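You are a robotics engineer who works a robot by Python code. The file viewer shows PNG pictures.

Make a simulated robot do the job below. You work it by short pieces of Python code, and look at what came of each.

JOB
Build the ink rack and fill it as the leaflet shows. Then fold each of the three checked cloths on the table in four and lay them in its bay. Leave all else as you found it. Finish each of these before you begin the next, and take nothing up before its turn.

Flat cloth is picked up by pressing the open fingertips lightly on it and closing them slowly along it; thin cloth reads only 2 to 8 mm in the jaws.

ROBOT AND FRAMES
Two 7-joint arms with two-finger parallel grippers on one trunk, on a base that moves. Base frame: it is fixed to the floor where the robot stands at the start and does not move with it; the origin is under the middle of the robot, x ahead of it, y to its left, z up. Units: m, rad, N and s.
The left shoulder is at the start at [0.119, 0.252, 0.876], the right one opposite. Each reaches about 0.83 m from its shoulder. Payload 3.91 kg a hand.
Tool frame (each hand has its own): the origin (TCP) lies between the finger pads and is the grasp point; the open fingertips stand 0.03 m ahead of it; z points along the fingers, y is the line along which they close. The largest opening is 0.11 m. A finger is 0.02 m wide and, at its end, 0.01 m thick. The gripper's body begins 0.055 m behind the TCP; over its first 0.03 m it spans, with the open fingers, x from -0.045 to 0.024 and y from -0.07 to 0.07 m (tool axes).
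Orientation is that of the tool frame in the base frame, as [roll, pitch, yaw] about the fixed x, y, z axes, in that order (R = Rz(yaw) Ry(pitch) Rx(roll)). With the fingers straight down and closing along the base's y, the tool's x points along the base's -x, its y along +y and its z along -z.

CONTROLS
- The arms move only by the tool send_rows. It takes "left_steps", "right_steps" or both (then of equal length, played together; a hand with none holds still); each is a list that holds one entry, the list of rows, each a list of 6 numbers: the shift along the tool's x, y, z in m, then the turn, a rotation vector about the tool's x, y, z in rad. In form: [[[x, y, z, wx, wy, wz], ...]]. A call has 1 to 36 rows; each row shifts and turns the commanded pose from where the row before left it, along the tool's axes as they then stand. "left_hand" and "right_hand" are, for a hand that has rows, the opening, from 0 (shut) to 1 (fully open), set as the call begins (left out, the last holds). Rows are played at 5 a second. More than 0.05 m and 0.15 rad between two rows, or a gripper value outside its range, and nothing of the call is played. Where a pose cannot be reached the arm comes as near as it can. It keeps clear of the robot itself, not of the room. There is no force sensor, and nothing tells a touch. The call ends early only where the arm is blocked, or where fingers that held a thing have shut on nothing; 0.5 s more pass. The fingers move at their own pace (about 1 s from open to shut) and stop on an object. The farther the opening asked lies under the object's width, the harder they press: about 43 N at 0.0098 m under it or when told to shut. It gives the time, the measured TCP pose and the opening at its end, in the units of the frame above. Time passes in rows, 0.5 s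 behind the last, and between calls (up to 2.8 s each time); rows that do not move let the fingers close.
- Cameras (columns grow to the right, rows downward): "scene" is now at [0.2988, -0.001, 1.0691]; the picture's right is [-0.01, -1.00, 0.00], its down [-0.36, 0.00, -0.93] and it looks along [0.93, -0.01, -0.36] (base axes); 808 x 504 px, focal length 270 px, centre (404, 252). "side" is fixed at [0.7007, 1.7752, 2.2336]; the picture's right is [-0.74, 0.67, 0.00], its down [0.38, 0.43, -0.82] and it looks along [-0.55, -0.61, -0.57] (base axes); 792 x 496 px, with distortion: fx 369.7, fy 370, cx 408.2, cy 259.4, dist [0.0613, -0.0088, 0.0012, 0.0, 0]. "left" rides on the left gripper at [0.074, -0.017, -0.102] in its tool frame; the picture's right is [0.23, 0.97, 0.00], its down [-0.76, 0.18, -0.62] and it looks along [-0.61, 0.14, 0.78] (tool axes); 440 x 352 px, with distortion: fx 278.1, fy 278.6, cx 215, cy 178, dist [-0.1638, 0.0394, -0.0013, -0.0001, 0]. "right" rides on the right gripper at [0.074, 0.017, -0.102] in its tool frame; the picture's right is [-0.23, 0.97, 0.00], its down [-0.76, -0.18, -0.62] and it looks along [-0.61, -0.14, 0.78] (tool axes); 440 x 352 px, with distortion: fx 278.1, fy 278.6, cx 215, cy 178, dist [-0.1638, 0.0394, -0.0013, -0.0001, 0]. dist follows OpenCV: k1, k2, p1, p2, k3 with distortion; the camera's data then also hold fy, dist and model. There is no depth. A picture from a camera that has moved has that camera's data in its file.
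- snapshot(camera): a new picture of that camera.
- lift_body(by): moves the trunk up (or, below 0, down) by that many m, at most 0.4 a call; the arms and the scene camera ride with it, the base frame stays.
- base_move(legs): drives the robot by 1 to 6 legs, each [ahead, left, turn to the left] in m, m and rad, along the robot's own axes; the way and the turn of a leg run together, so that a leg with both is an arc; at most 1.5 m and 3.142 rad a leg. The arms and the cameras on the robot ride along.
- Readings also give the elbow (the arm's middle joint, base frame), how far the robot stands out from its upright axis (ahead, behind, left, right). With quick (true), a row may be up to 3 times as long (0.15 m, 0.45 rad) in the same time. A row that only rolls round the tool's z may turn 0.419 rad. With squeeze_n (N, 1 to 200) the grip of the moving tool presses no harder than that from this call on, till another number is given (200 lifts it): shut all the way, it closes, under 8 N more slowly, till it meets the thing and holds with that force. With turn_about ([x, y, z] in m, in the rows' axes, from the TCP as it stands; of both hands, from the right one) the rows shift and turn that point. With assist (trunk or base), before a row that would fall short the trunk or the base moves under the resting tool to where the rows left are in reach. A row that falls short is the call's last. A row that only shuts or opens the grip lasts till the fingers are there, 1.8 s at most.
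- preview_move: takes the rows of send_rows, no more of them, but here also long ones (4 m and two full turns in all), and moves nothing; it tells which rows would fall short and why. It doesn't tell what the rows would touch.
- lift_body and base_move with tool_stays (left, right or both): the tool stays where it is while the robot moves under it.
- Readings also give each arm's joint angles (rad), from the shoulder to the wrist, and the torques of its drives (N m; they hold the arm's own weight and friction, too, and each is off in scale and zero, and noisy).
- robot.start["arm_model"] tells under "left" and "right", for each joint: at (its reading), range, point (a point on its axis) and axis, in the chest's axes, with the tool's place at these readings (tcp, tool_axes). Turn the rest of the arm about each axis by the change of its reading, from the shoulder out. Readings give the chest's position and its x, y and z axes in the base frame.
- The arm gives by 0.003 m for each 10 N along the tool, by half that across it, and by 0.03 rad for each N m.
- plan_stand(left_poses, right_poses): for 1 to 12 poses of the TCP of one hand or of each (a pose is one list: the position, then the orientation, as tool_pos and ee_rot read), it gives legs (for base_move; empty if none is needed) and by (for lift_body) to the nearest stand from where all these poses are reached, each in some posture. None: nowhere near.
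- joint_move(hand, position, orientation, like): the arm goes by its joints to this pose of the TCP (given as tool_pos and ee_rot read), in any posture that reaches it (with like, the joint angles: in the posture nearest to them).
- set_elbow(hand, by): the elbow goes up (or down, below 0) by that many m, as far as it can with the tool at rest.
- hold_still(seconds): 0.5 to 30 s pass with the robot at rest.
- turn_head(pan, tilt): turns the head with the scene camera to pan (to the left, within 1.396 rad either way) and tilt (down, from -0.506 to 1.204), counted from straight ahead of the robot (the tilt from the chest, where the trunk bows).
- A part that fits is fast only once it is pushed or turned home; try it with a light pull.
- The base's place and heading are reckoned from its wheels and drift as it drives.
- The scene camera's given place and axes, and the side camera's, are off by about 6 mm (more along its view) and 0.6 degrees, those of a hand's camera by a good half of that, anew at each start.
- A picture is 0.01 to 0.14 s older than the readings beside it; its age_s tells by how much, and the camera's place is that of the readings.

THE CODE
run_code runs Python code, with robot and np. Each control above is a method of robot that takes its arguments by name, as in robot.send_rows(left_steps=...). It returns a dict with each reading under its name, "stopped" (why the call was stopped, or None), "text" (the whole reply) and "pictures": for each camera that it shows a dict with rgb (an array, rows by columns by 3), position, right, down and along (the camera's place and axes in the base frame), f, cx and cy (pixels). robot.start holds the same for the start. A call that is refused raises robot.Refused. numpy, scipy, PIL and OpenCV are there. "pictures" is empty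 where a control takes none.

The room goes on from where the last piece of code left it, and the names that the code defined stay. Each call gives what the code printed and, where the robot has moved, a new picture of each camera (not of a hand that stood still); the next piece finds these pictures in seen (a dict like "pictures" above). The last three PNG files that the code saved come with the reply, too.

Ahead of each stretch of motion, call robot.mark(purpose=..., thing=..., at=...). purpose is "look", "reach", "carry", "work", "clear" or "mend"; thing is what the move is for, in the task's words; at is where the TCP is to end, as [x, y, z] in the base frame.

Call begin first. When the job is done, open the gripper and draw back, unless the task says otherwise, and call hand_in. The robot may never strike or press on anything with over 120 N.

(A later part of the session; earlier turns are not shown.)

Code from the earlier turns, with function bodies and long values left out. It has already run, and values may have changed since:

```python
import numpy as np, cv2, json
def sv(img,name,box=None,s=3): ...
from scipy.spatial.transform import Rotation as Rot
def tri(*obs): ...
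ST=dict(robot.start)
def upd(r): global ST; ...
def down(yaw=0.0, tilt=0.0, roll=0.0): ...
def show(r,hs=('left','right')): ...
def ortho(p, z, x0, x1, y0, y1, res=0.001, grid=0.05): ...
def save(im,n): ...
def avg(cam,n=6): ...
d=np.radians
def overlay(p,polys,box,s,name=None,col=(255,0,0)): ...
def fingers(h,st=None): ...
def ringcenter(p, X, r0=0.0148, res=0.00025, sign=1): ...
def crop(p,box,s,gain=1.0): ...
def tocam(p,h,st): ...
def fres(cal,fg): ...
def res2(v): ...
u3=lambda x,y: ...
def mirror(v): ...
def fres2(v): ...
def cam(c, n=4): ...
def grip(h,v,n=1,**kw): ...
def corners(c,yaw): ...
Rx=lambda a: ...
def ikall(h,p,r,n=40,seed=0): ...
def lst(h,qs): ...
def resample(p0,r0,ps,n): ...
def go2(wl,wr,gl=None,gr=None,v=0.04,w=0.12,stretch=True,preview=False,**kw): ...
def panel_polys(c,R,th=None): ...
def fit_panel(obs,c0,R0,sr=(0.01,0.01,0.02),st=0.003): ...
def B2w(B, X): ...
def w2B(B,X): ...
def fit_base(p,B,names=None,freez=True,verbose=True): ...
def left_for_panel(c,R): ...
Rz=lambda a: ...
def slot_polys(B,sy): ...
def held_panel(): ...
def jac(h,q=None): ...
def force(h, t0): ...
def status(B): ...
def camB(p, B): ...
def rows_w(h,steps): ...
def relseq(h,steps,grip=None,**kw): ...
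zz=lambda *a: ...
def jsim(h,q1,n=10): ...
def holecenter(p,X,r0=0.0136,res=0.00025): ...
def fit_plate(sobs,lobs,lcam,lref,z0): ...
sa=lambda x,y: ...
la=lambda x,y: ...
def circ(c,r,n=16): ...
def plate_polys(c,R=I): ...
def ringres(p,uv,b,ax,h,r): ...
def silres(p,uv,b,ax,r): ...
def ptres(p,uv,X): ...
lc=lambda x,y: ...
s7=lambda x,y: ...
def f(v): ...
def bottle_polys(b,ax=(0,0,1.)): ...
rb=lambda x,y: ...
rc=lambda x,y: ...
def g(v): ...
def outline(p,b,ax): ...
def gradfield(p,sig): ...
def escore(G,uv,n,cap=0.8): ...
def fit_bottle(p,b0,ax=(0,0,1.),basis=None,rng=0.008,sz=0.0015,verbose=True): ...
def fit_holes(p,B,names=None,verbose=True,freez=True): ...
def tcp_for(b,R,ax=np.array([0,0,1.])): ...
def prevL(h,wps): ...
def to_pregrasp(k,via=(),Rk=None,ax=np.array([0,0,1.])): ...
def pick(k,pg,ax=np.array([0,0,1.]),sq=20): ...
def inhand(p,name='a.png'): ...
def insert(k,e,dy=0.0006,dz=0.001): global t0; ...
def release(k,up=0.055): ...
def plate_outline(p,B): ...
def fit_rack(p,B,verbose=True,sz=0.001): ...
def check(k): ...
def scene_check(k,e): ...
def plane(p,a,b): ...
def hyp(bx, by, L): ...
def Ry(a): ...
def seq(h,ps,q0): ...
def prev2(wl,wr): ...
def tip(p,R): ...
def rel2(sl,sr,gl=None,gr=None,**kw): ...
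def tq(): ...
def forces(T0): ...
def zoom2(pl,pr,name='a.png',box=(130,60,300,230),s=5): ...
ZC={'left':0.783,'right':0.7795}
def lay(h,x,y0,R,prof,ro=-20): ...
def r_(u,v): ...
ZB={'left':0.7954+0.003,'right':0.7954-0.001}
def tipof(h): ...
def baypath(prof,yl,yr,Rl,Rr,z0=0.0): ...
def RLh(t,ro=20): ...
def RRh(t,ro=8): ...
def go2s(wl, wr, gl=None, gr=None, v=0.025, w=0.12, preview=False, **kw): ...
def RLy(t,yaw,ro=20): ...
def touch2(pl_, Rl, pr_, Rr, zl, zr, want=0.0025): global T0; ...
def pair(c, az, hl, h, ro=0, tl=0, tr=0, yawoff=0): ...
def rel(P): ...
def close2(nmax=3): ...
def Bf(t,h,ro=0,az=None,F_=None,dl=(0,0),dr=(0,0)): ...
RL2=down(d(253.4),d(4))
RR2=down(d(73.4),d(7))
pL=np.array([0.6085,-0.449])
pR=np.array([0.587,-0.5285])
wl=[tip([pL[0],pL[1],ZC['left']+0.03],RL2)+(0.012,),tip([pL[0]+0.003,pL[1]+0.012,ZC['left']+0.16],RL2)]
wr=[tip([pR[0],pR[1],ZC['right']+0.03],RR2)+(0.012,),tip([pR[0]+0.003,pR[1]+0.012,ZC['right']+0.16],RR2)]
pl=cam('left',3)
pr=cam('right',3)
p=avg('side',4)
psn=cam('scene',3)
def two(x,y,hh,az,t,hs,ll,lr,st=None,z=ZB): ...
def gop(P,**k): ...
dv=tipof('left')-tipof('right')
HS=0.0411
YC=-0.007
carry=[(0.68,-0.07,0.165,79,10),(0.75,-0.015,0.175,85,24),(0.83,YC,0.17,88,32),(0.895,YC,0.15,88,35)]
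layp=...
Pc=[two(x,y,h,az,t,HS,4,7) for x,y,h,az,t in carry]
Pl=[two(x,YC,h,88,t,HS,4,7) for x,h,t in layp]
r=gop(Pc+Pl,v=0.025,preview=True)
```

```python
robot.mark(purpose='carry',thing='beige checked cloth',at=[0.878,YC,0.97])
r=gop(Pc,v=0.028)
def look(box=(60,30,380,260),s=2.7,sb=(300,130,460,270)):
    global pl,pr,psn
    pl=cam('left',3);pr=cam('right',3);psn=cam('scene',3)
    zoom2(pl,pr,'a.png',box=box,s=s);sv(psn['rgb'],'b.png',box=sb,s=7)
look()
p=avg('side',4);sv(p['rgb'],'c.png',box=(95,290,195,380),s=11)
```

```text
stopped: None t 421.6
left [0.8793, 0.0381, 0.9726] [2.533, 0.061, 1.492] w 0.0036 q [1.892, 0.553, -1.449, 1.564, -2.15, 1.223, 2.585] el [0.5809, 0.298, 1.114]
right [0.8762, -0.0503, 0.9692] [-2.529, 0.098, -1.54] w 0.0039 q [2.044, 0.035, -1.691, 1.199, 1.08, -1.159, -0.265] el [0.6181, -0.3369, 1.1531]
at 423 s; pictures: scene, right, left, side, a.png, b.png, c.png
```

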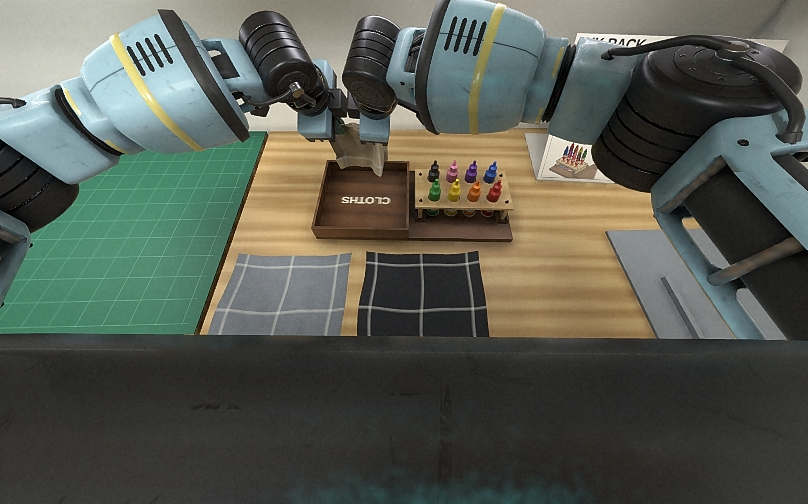

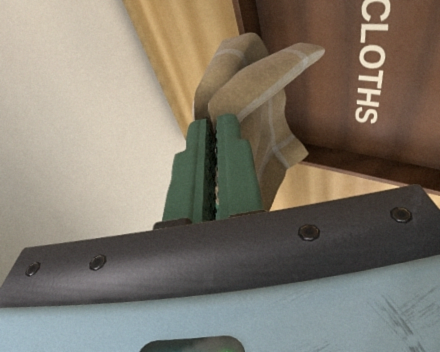

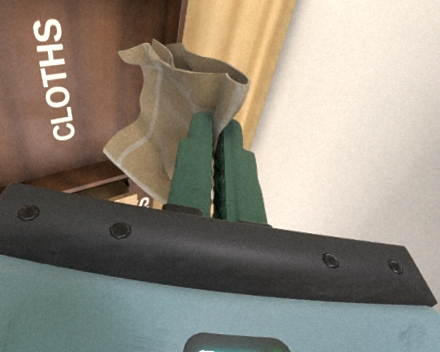

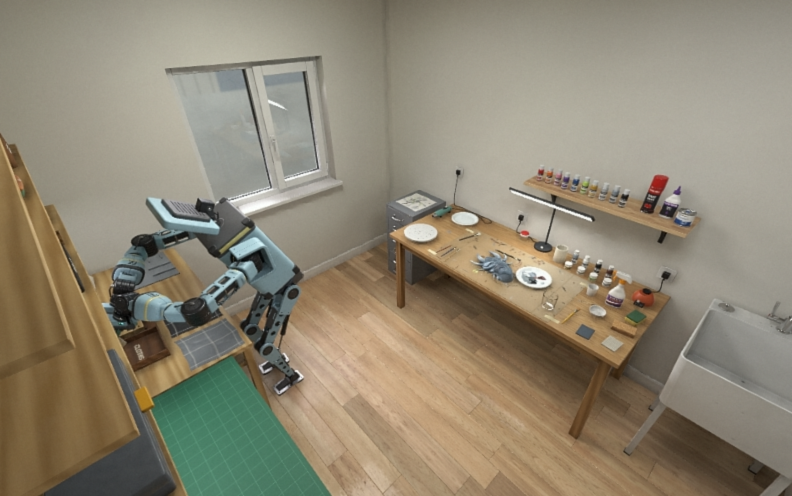

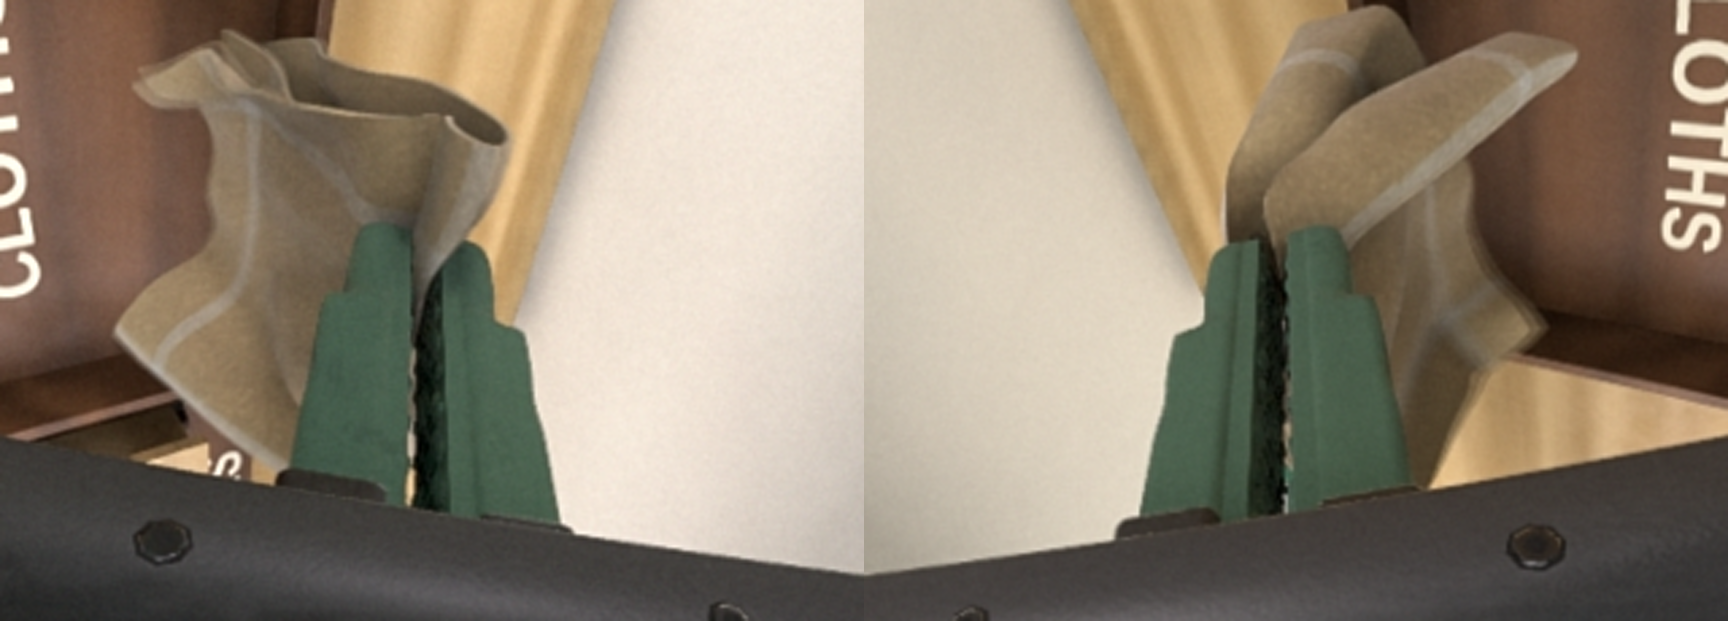

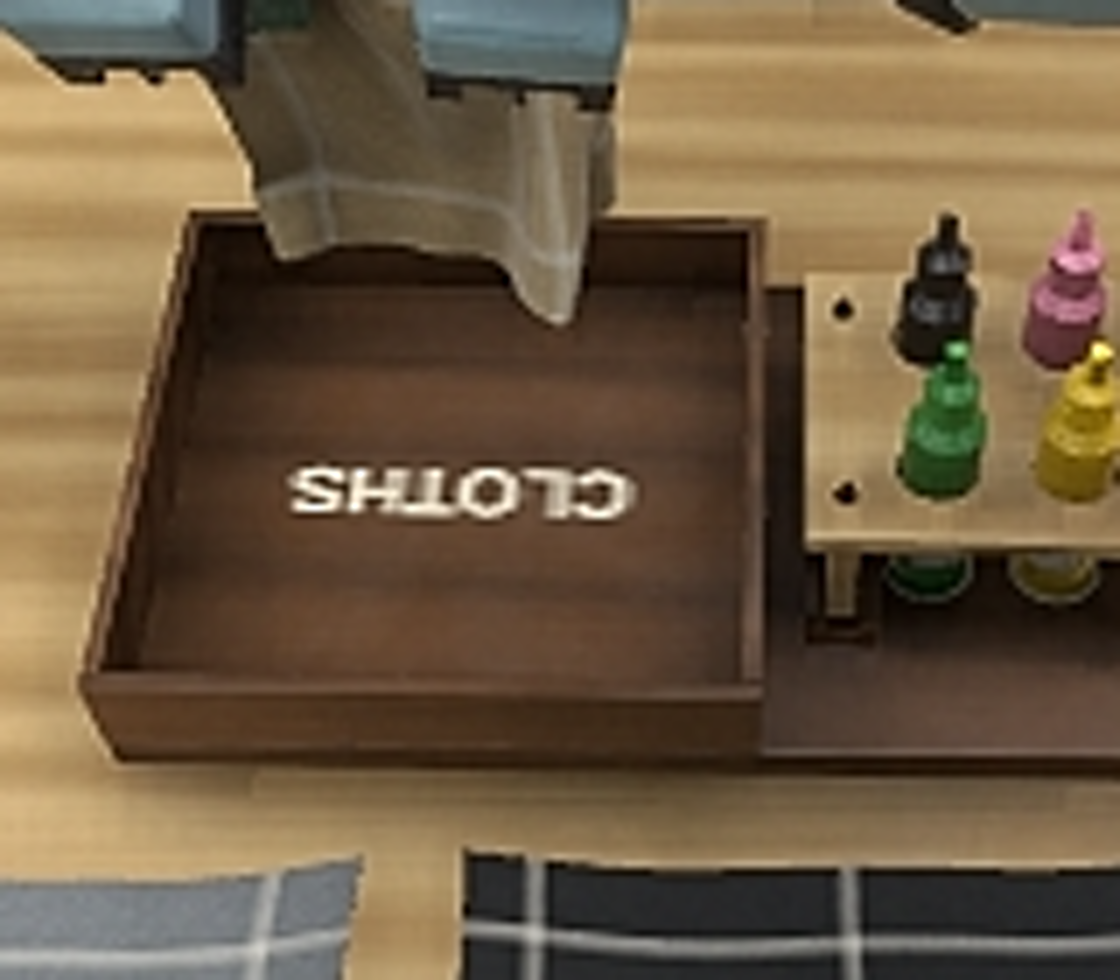

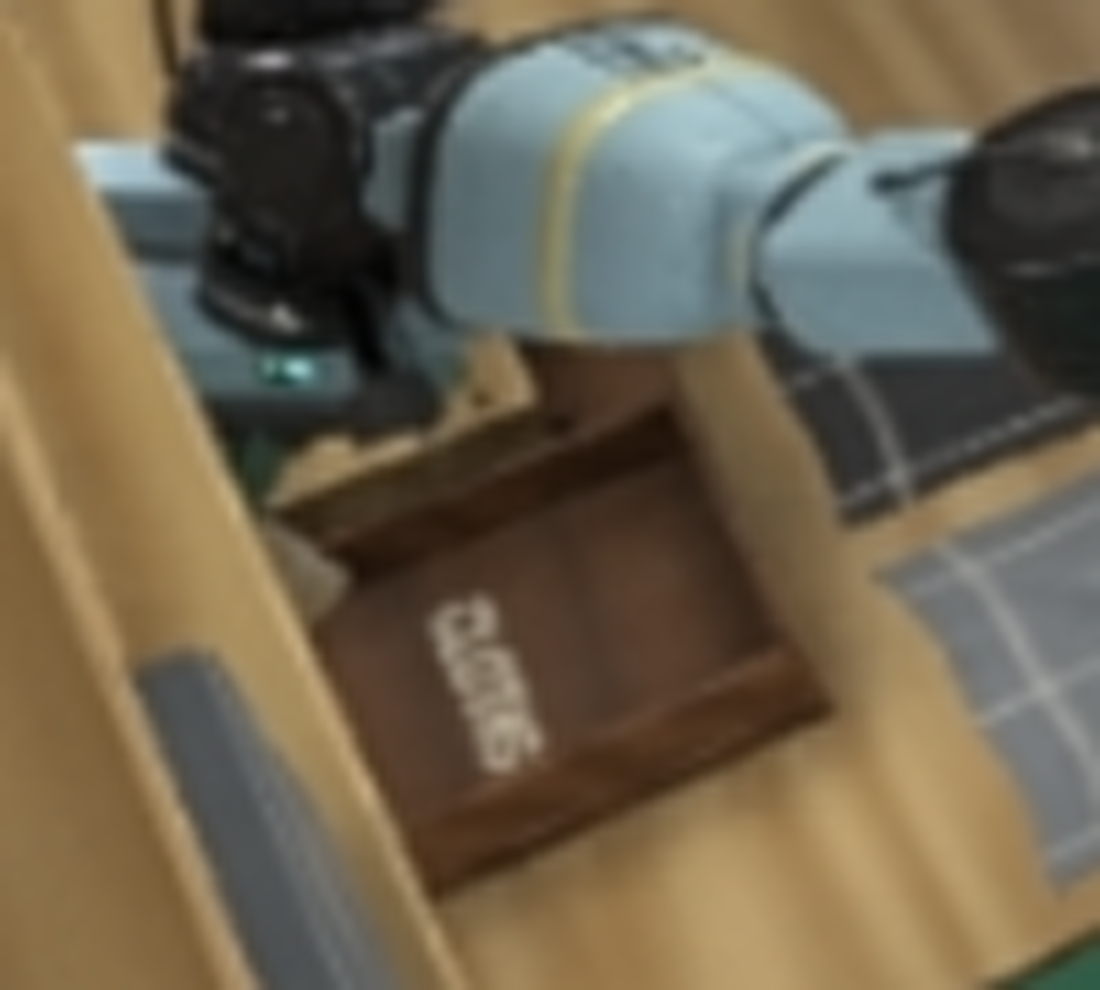

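```python
print('near tube',tri((pl,(102.6,153.3)),(pr,(324,50.4))))
print('near open',tri((pl,(110,61.5)),(pr,(313,151.5))))
print('far tube',tri((psn,(300+612/7,130+205/7)),(pr,((1385-864)/2.7+60,10/2.7+30))))
print(tipof('left'),tipof('right'))
```

```text
near tube (array([ 0.8622, -0.0518,  0.8452]), [0.0017783486956242111, 0.0017783486956239824])
near open (array([0.8706, 0.037 , 0.853 ]), [0.001443607267300239, 0.0014436072673002652])
far tube (array([ 0.9205, -0.0615,  0.8434]), [0.0022468142807368988, 0.0022468142807368892])
[0.8963 0.0353 0.948 ] [ 0.8934 -0.0474  0.9448]
at 423 s; pictures: none, as the robot has not moved
```

```python
robot.mark(purpose='carry',thing='beige checked cloth',at=[0.77,YC,0.845])
layp=[(0.918,0.135,35),(0.921,0.104,35),(0.89,0.095,35),(0.86,0.086,35),(0.828,0.064,34),(0.803,0.041,33),(0.786,0.021,32)]
Pl=[two(x,YC,h,88,t,HS,4,7) for x,h,t in layp]
r=gop(Pl,v=0.018)
look(box=(100,0,440,260),s=2.6)
pl2=pl;zoom2(dict(rgb=pl['rgb'][:,::1]),dict(rgb=np.roll(pr['rgb'],100,1)),'a.png',box=(100,0,440,260),s=2.6)
```

```text
stopped: None t 426.5
left [0.7723, 0.036, 0.8445] [2.58, 0.056, 1.503] w 0.0036 q [1.662, 0.665, -1.564, 1.89, -2.435, 1.222, 2.887] el [0.5469, 0.3309, 1.0501]
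right [0.769, -0.0512, 0.8399] [-2.578, 0.106, -1.536] w 0.0039 q [1.862, 0.11, -1.829, 1.552, 0.817, -1.185, 0.11] el [0.6129, -0.363, 1.0882]
at 426 s; pictures: scene, right, left, side, b.png, a.png
```

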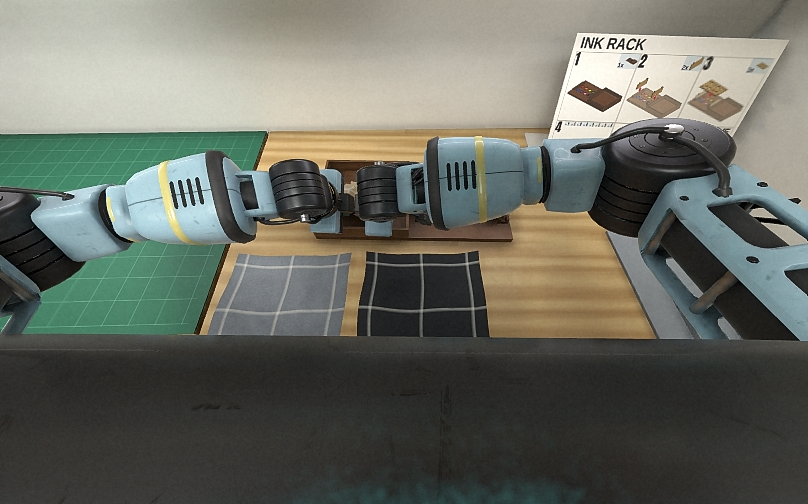

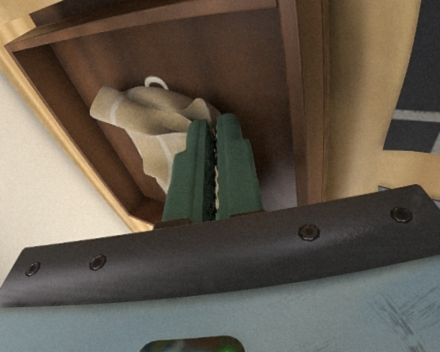

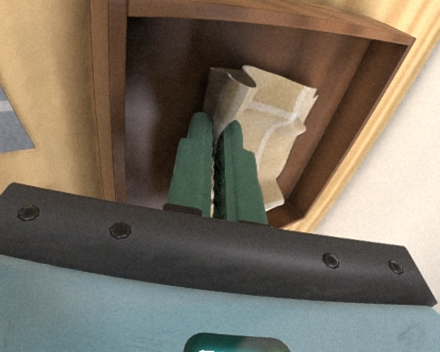

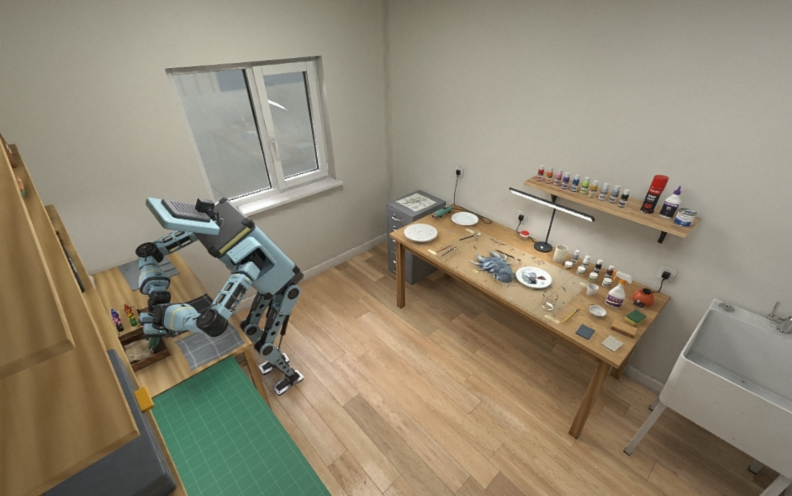

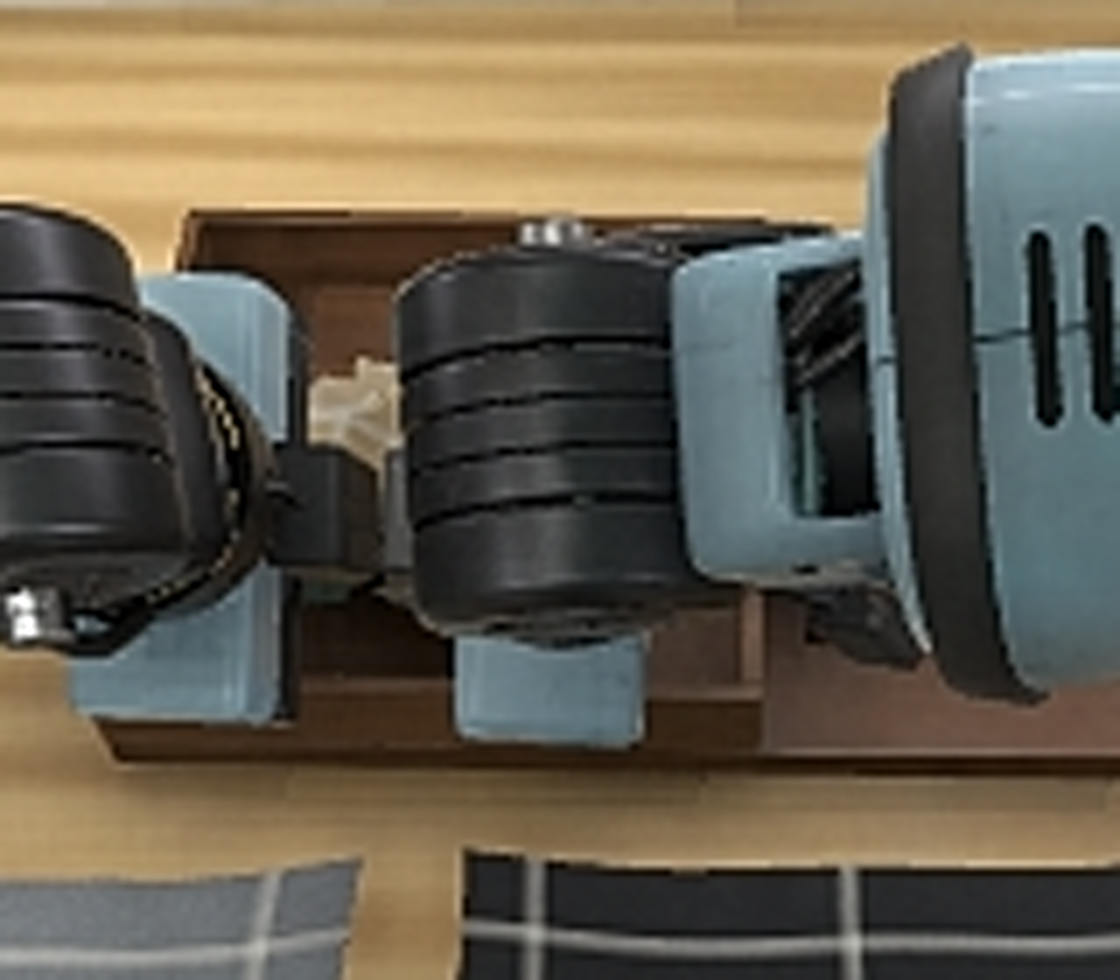

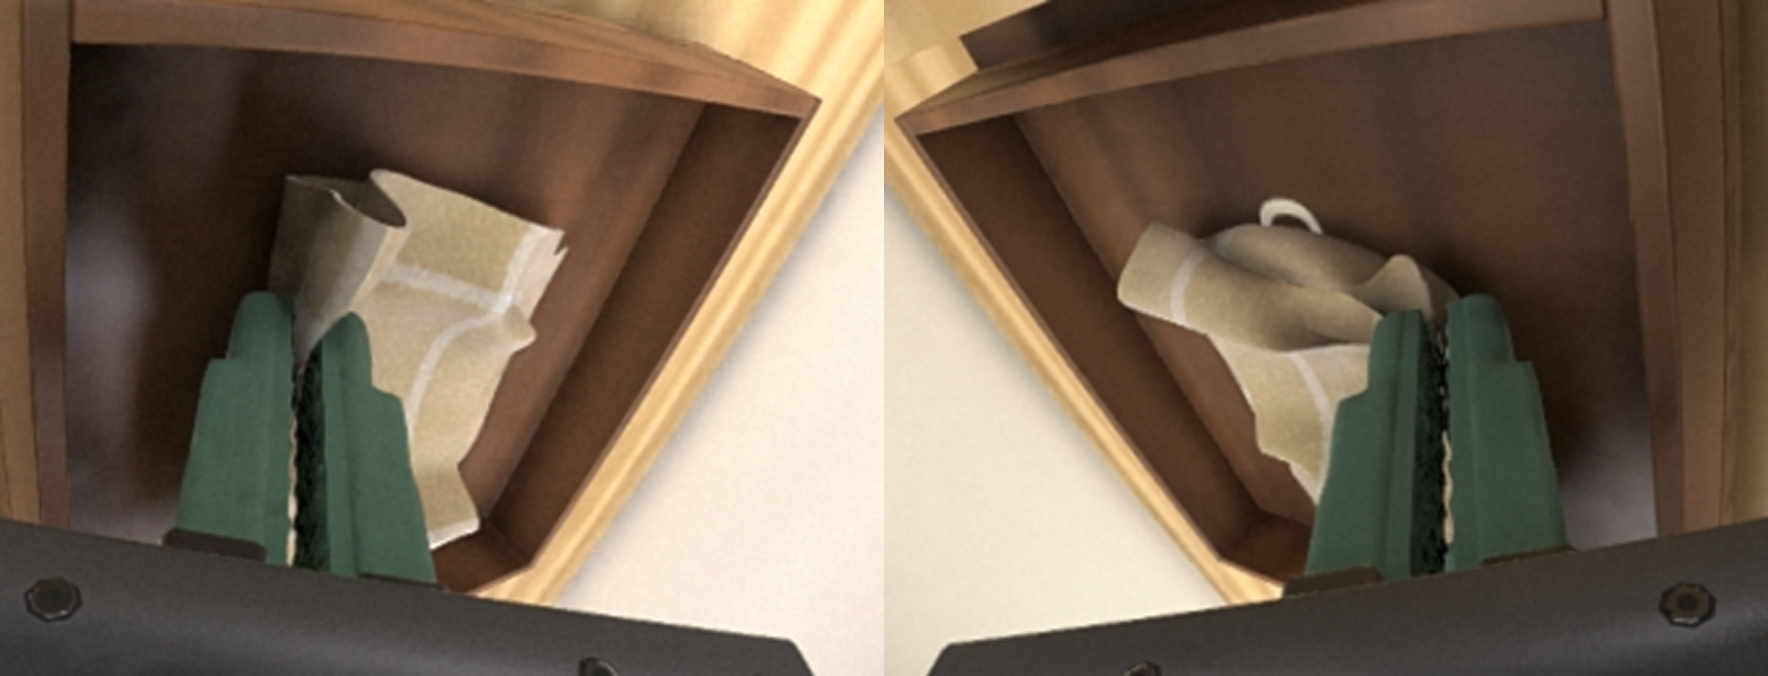

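```python
robot.mark(purpose='clear',thing='beige checked cloth',at=[0.75,YC,0.92])
rel2([[0,0,0]],[[0,0,0]],0.19,0.19)
Pl=[two(x,YC,h,88,t,hs,4,7) for x,h,t,hs in [(0.772,0.022,32,HS),(0.762,0.046,31,HS),(0.775,0.10,28,0.05)]]
r=gop(Pl,v=0.018)
look(box=(100,0,440,260),s=2.6)
zoom2(dict(rgb=pl['rgb']),dict(rgb=np.roll(pr['rgb'],100,1)),'a.png',box=(150,0,400,220),s=3.6)
a=ortho(pl,0.802,0.72,0.95,-0.12,0.11,0.0003);b=ortho(pr,0.80,0.72,0.95,-0.12,0.11,0.0003)
save(np.hstack([a,b]),'c.png')
```

```text
stopped: None t 427.0
left [0.7722, 0.036, 0.8444] [2.58, 0.056, 1.503] w 0.0207 q [1.66, 0.665, -1.564, 1.89, -2.436, 1.222, 2.887] el [0.547, 0.3312, 1.0489]
right [0.7691, -0.0512, 0.8398] [-2.578, 0.106, -1.536] w 0.0207 q [1.862, 0.11, -1.829, 1.552, 0.817, -1.185, 0.108] el [0.6129, -0.363, 1.0882]
stopped: None t 428.8
left [0.762, 0.0456, 0.9253] [2.648, 0.063, 1.501] w 0.0207 q [1.785, 0.717, -1.468, 1.977, -2.192, 1.356, 2.81] el [0.548, 0.3448, 1.0909]
right [0.7589, -0.0602, 0.9207] [-2.646, 0.105, -1.546] w 0.0207 q [1.986, 0.164, -1.721, 1.656, 1.025, -1.299, 0.037] el [0.6171, -0.3799, 1.135]
at 429 s; pictures: scene, right, left, side, b.png, a.png, c.png
```

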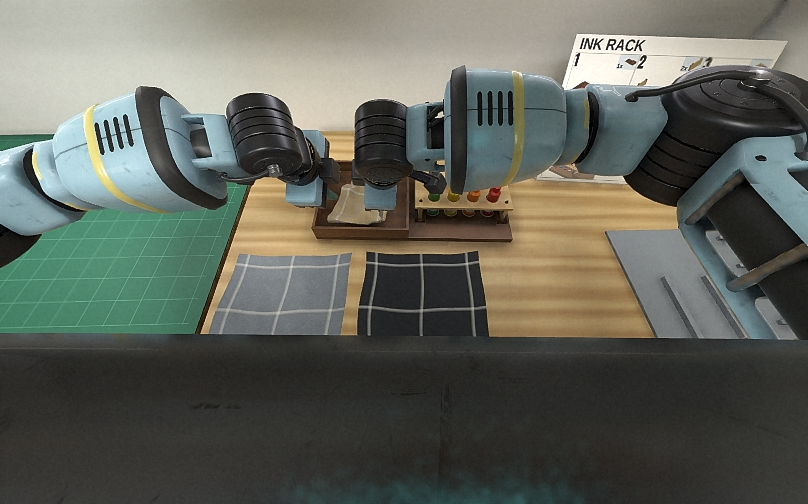

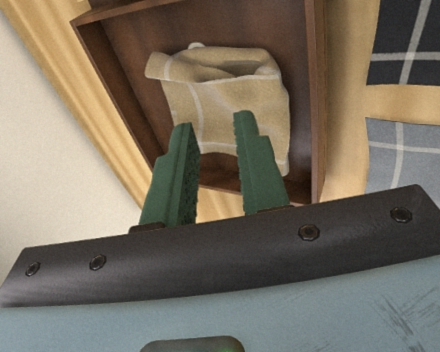

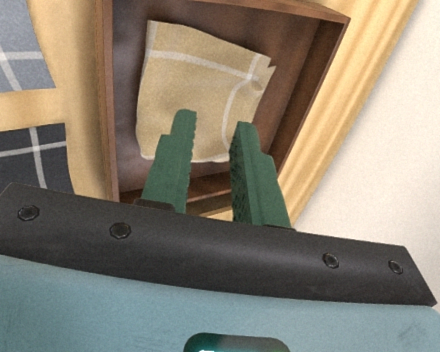

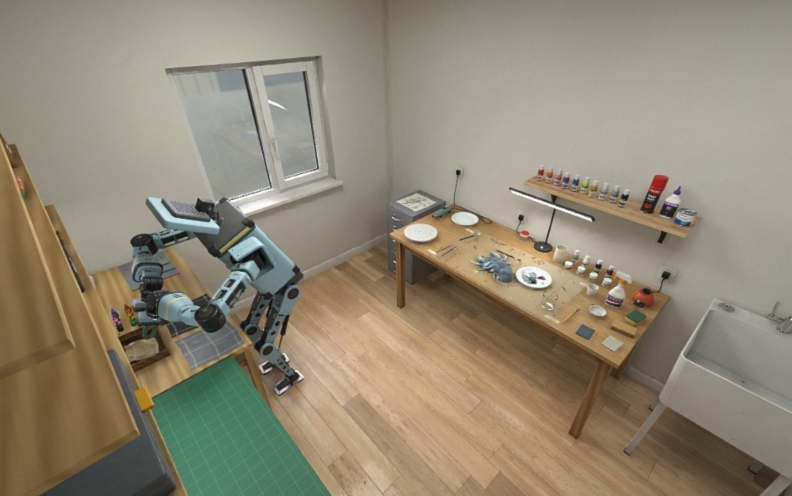

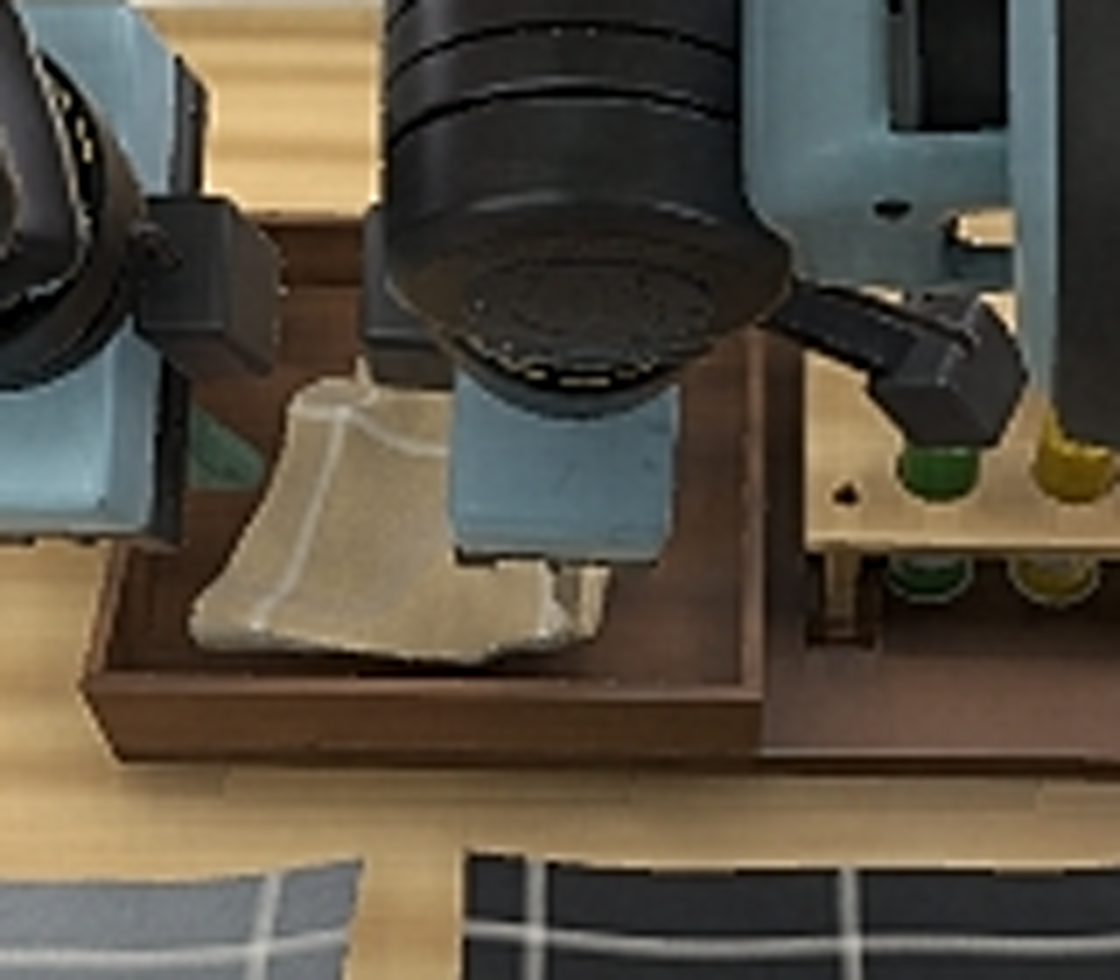

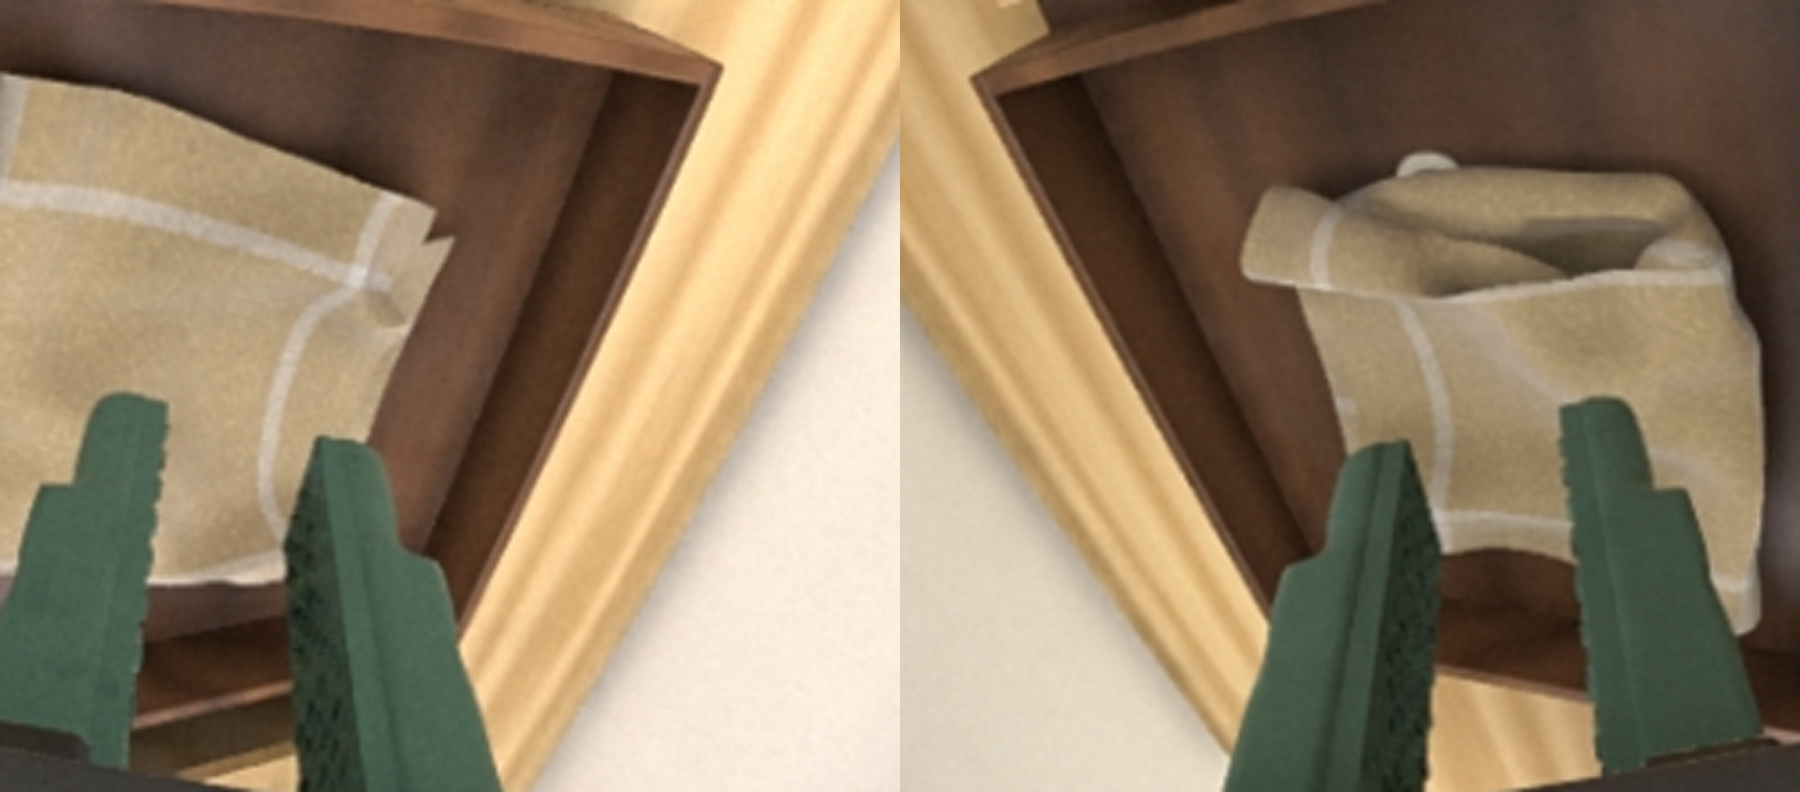

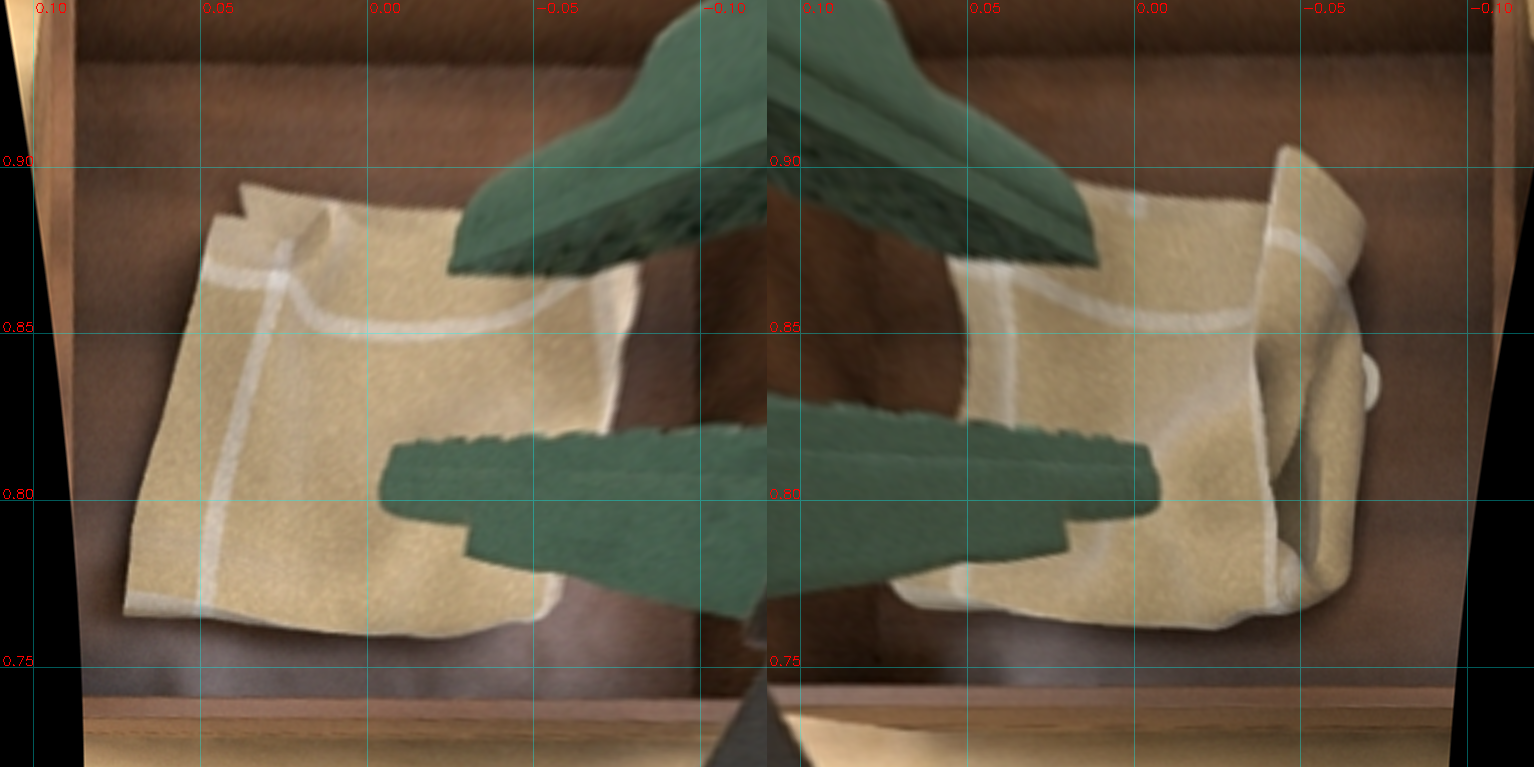

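```python
print({k:v for k,v in ST.items() if 'chest' in k or 'robot' in k or 'stand' in k or 'place' in k})
print(list(ST.keys()))
for dx in (0.045,0.055):
    P=[two(0.85+dx,-0.06,0.18,88,32,HS,4,7),two(0.92+dx,-0.105,0.16,88,35,HS,4,7),two(0.92+dx,-0.105,0.11,88,35,HS,4,7),two(0.79+dx,-0.105,0.04,88,32,HS,4,7)]
    r=gop(P,v=0.04,preview=True)
pl=cam('left',8);sv(pl['rgb'],'a.png',box=(130,5,300,140),s=9)
p=avg('side',10);sv(p['rgb'],'c.png',box=(115,320,180,375),s=18)
```

```text
{'robot x, y, heading': [0.223, -0.1026, -0.001], 'stands out': [0.57, 0.29, 0.51, 0.33], 'chest position': [0.2659, -0.103, 1.1582], 'chest axes': [[0.9022, -0.0003, -0.4313], [0.0004, 1.0, 0.0001], [0.4313, -0.0002, 0.9022]]}
['stopped', 'text', 'time_s', 'left_tool_pos', 'left_ee_rot', 'left_grip_width', 'left_joint angles', 'left_joint torques', 'left_elbow', 'right_tool_pos', 'right_ee_rot', 'right_grip_width', 'right_joint angles', 'right_joint torques', 'right_elbow', 'trunk travel left (down, up)', 'robot x, y, heading', 'stands out', 'chest position', 'chest axes', 'head pan, tilt', 'pictures', 'arm_model', "left joints allow a turn about the tool's z of", "right joints allow a turn about the tool's z of", 'taken']
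13 every row is in reach
14 every row is in reach
at 429 s; pictures: scene, side, a.png, c.png
```

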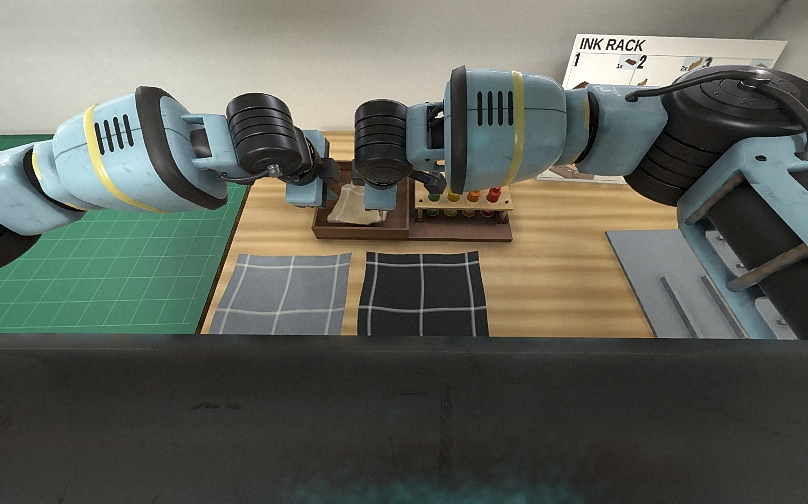

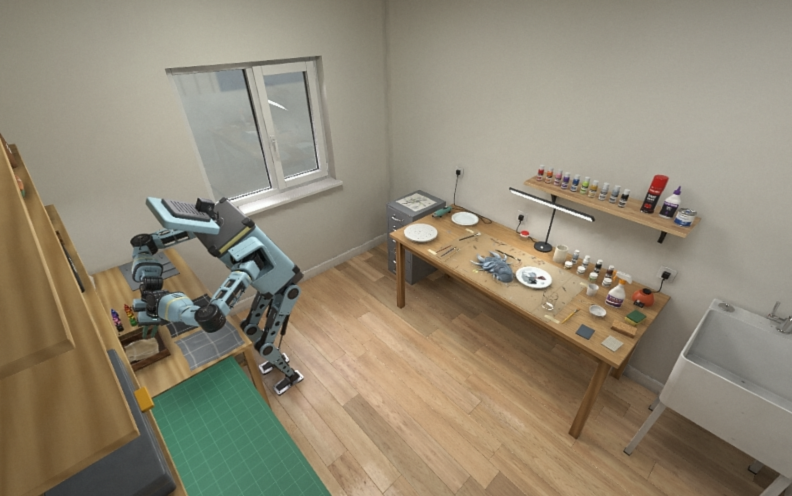

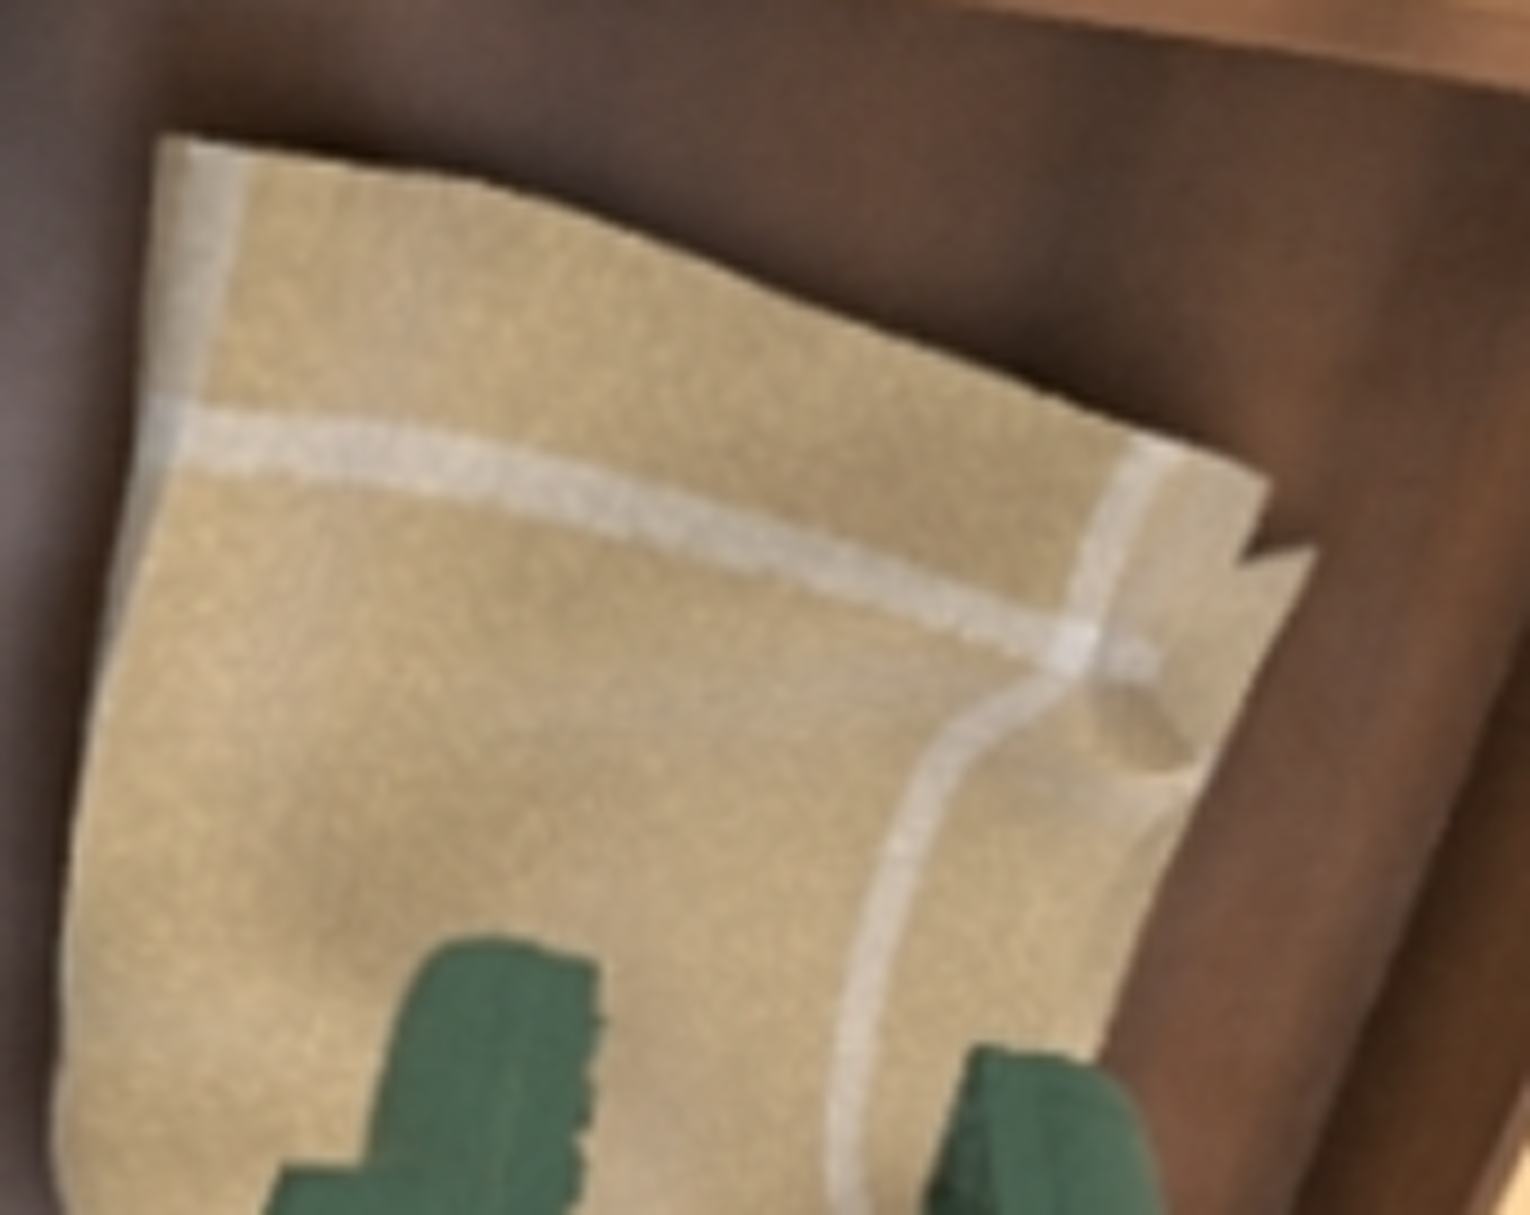

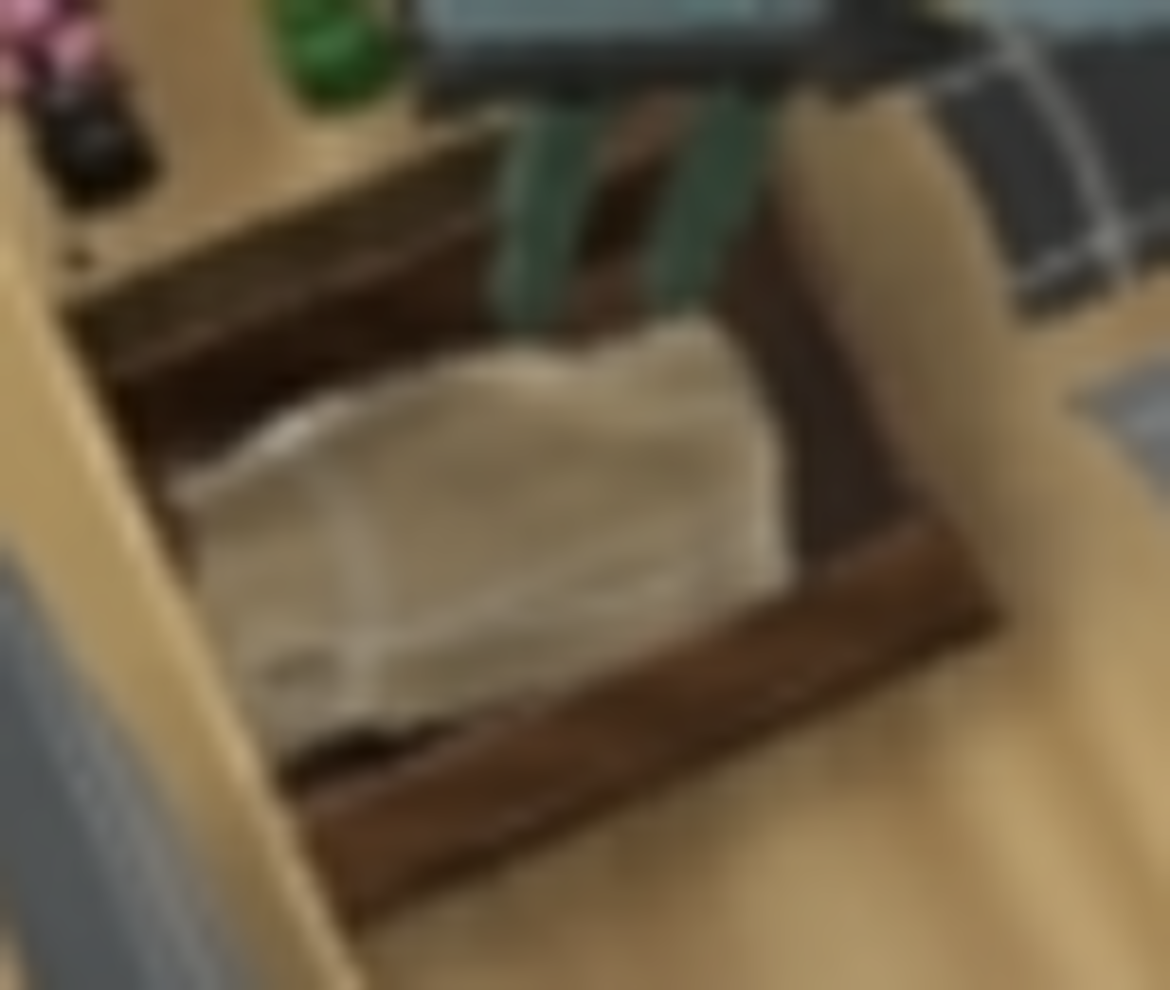

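```python
robot.mark(purpose='reach',thing='black checked cloth',at=[0.71,0.09,0.923])
r=upd(robot.base_move(legs=[[-0.05,0.10,0]]));show(r);print(ST['robot x, y, heading'])
pl=cam('left',6);pr=cam('right',4);psn=cam('scene',4)
sv(pl['rgb'],'a.png',box=(220,60,440,260),s=6)
save(ortho(psn,0.781,0.42,0.76,-0.30,0.30,0.0004),'b.png')
sv(pr['rgb'],'c.png',box=(0,0,440,260),s=3)
```

```text
stopped: None t 430.7
left [0.7116, 0.1441, 0.9252] [2.646, 0.063, 1.5] w 0.0207 q [1.785, 0.717, -1.468, 1.977, -2.192, 1.358, 2.81] el [0.498, 0.4429, 1.0908]
right [0.7085, 0.038, 0.9206] [-2.646, 0.105, -1.546] w 0.0207 q [1.986, 0.164, -1.721, 1.656, 1.023, -1.297, 0.037] el [0.5661, -0.282, 1.135]
[0.1768, -0.0041, 0.0]
at 431 s; pictures: scene, right, left, side, a.png, b.png, c.png
```

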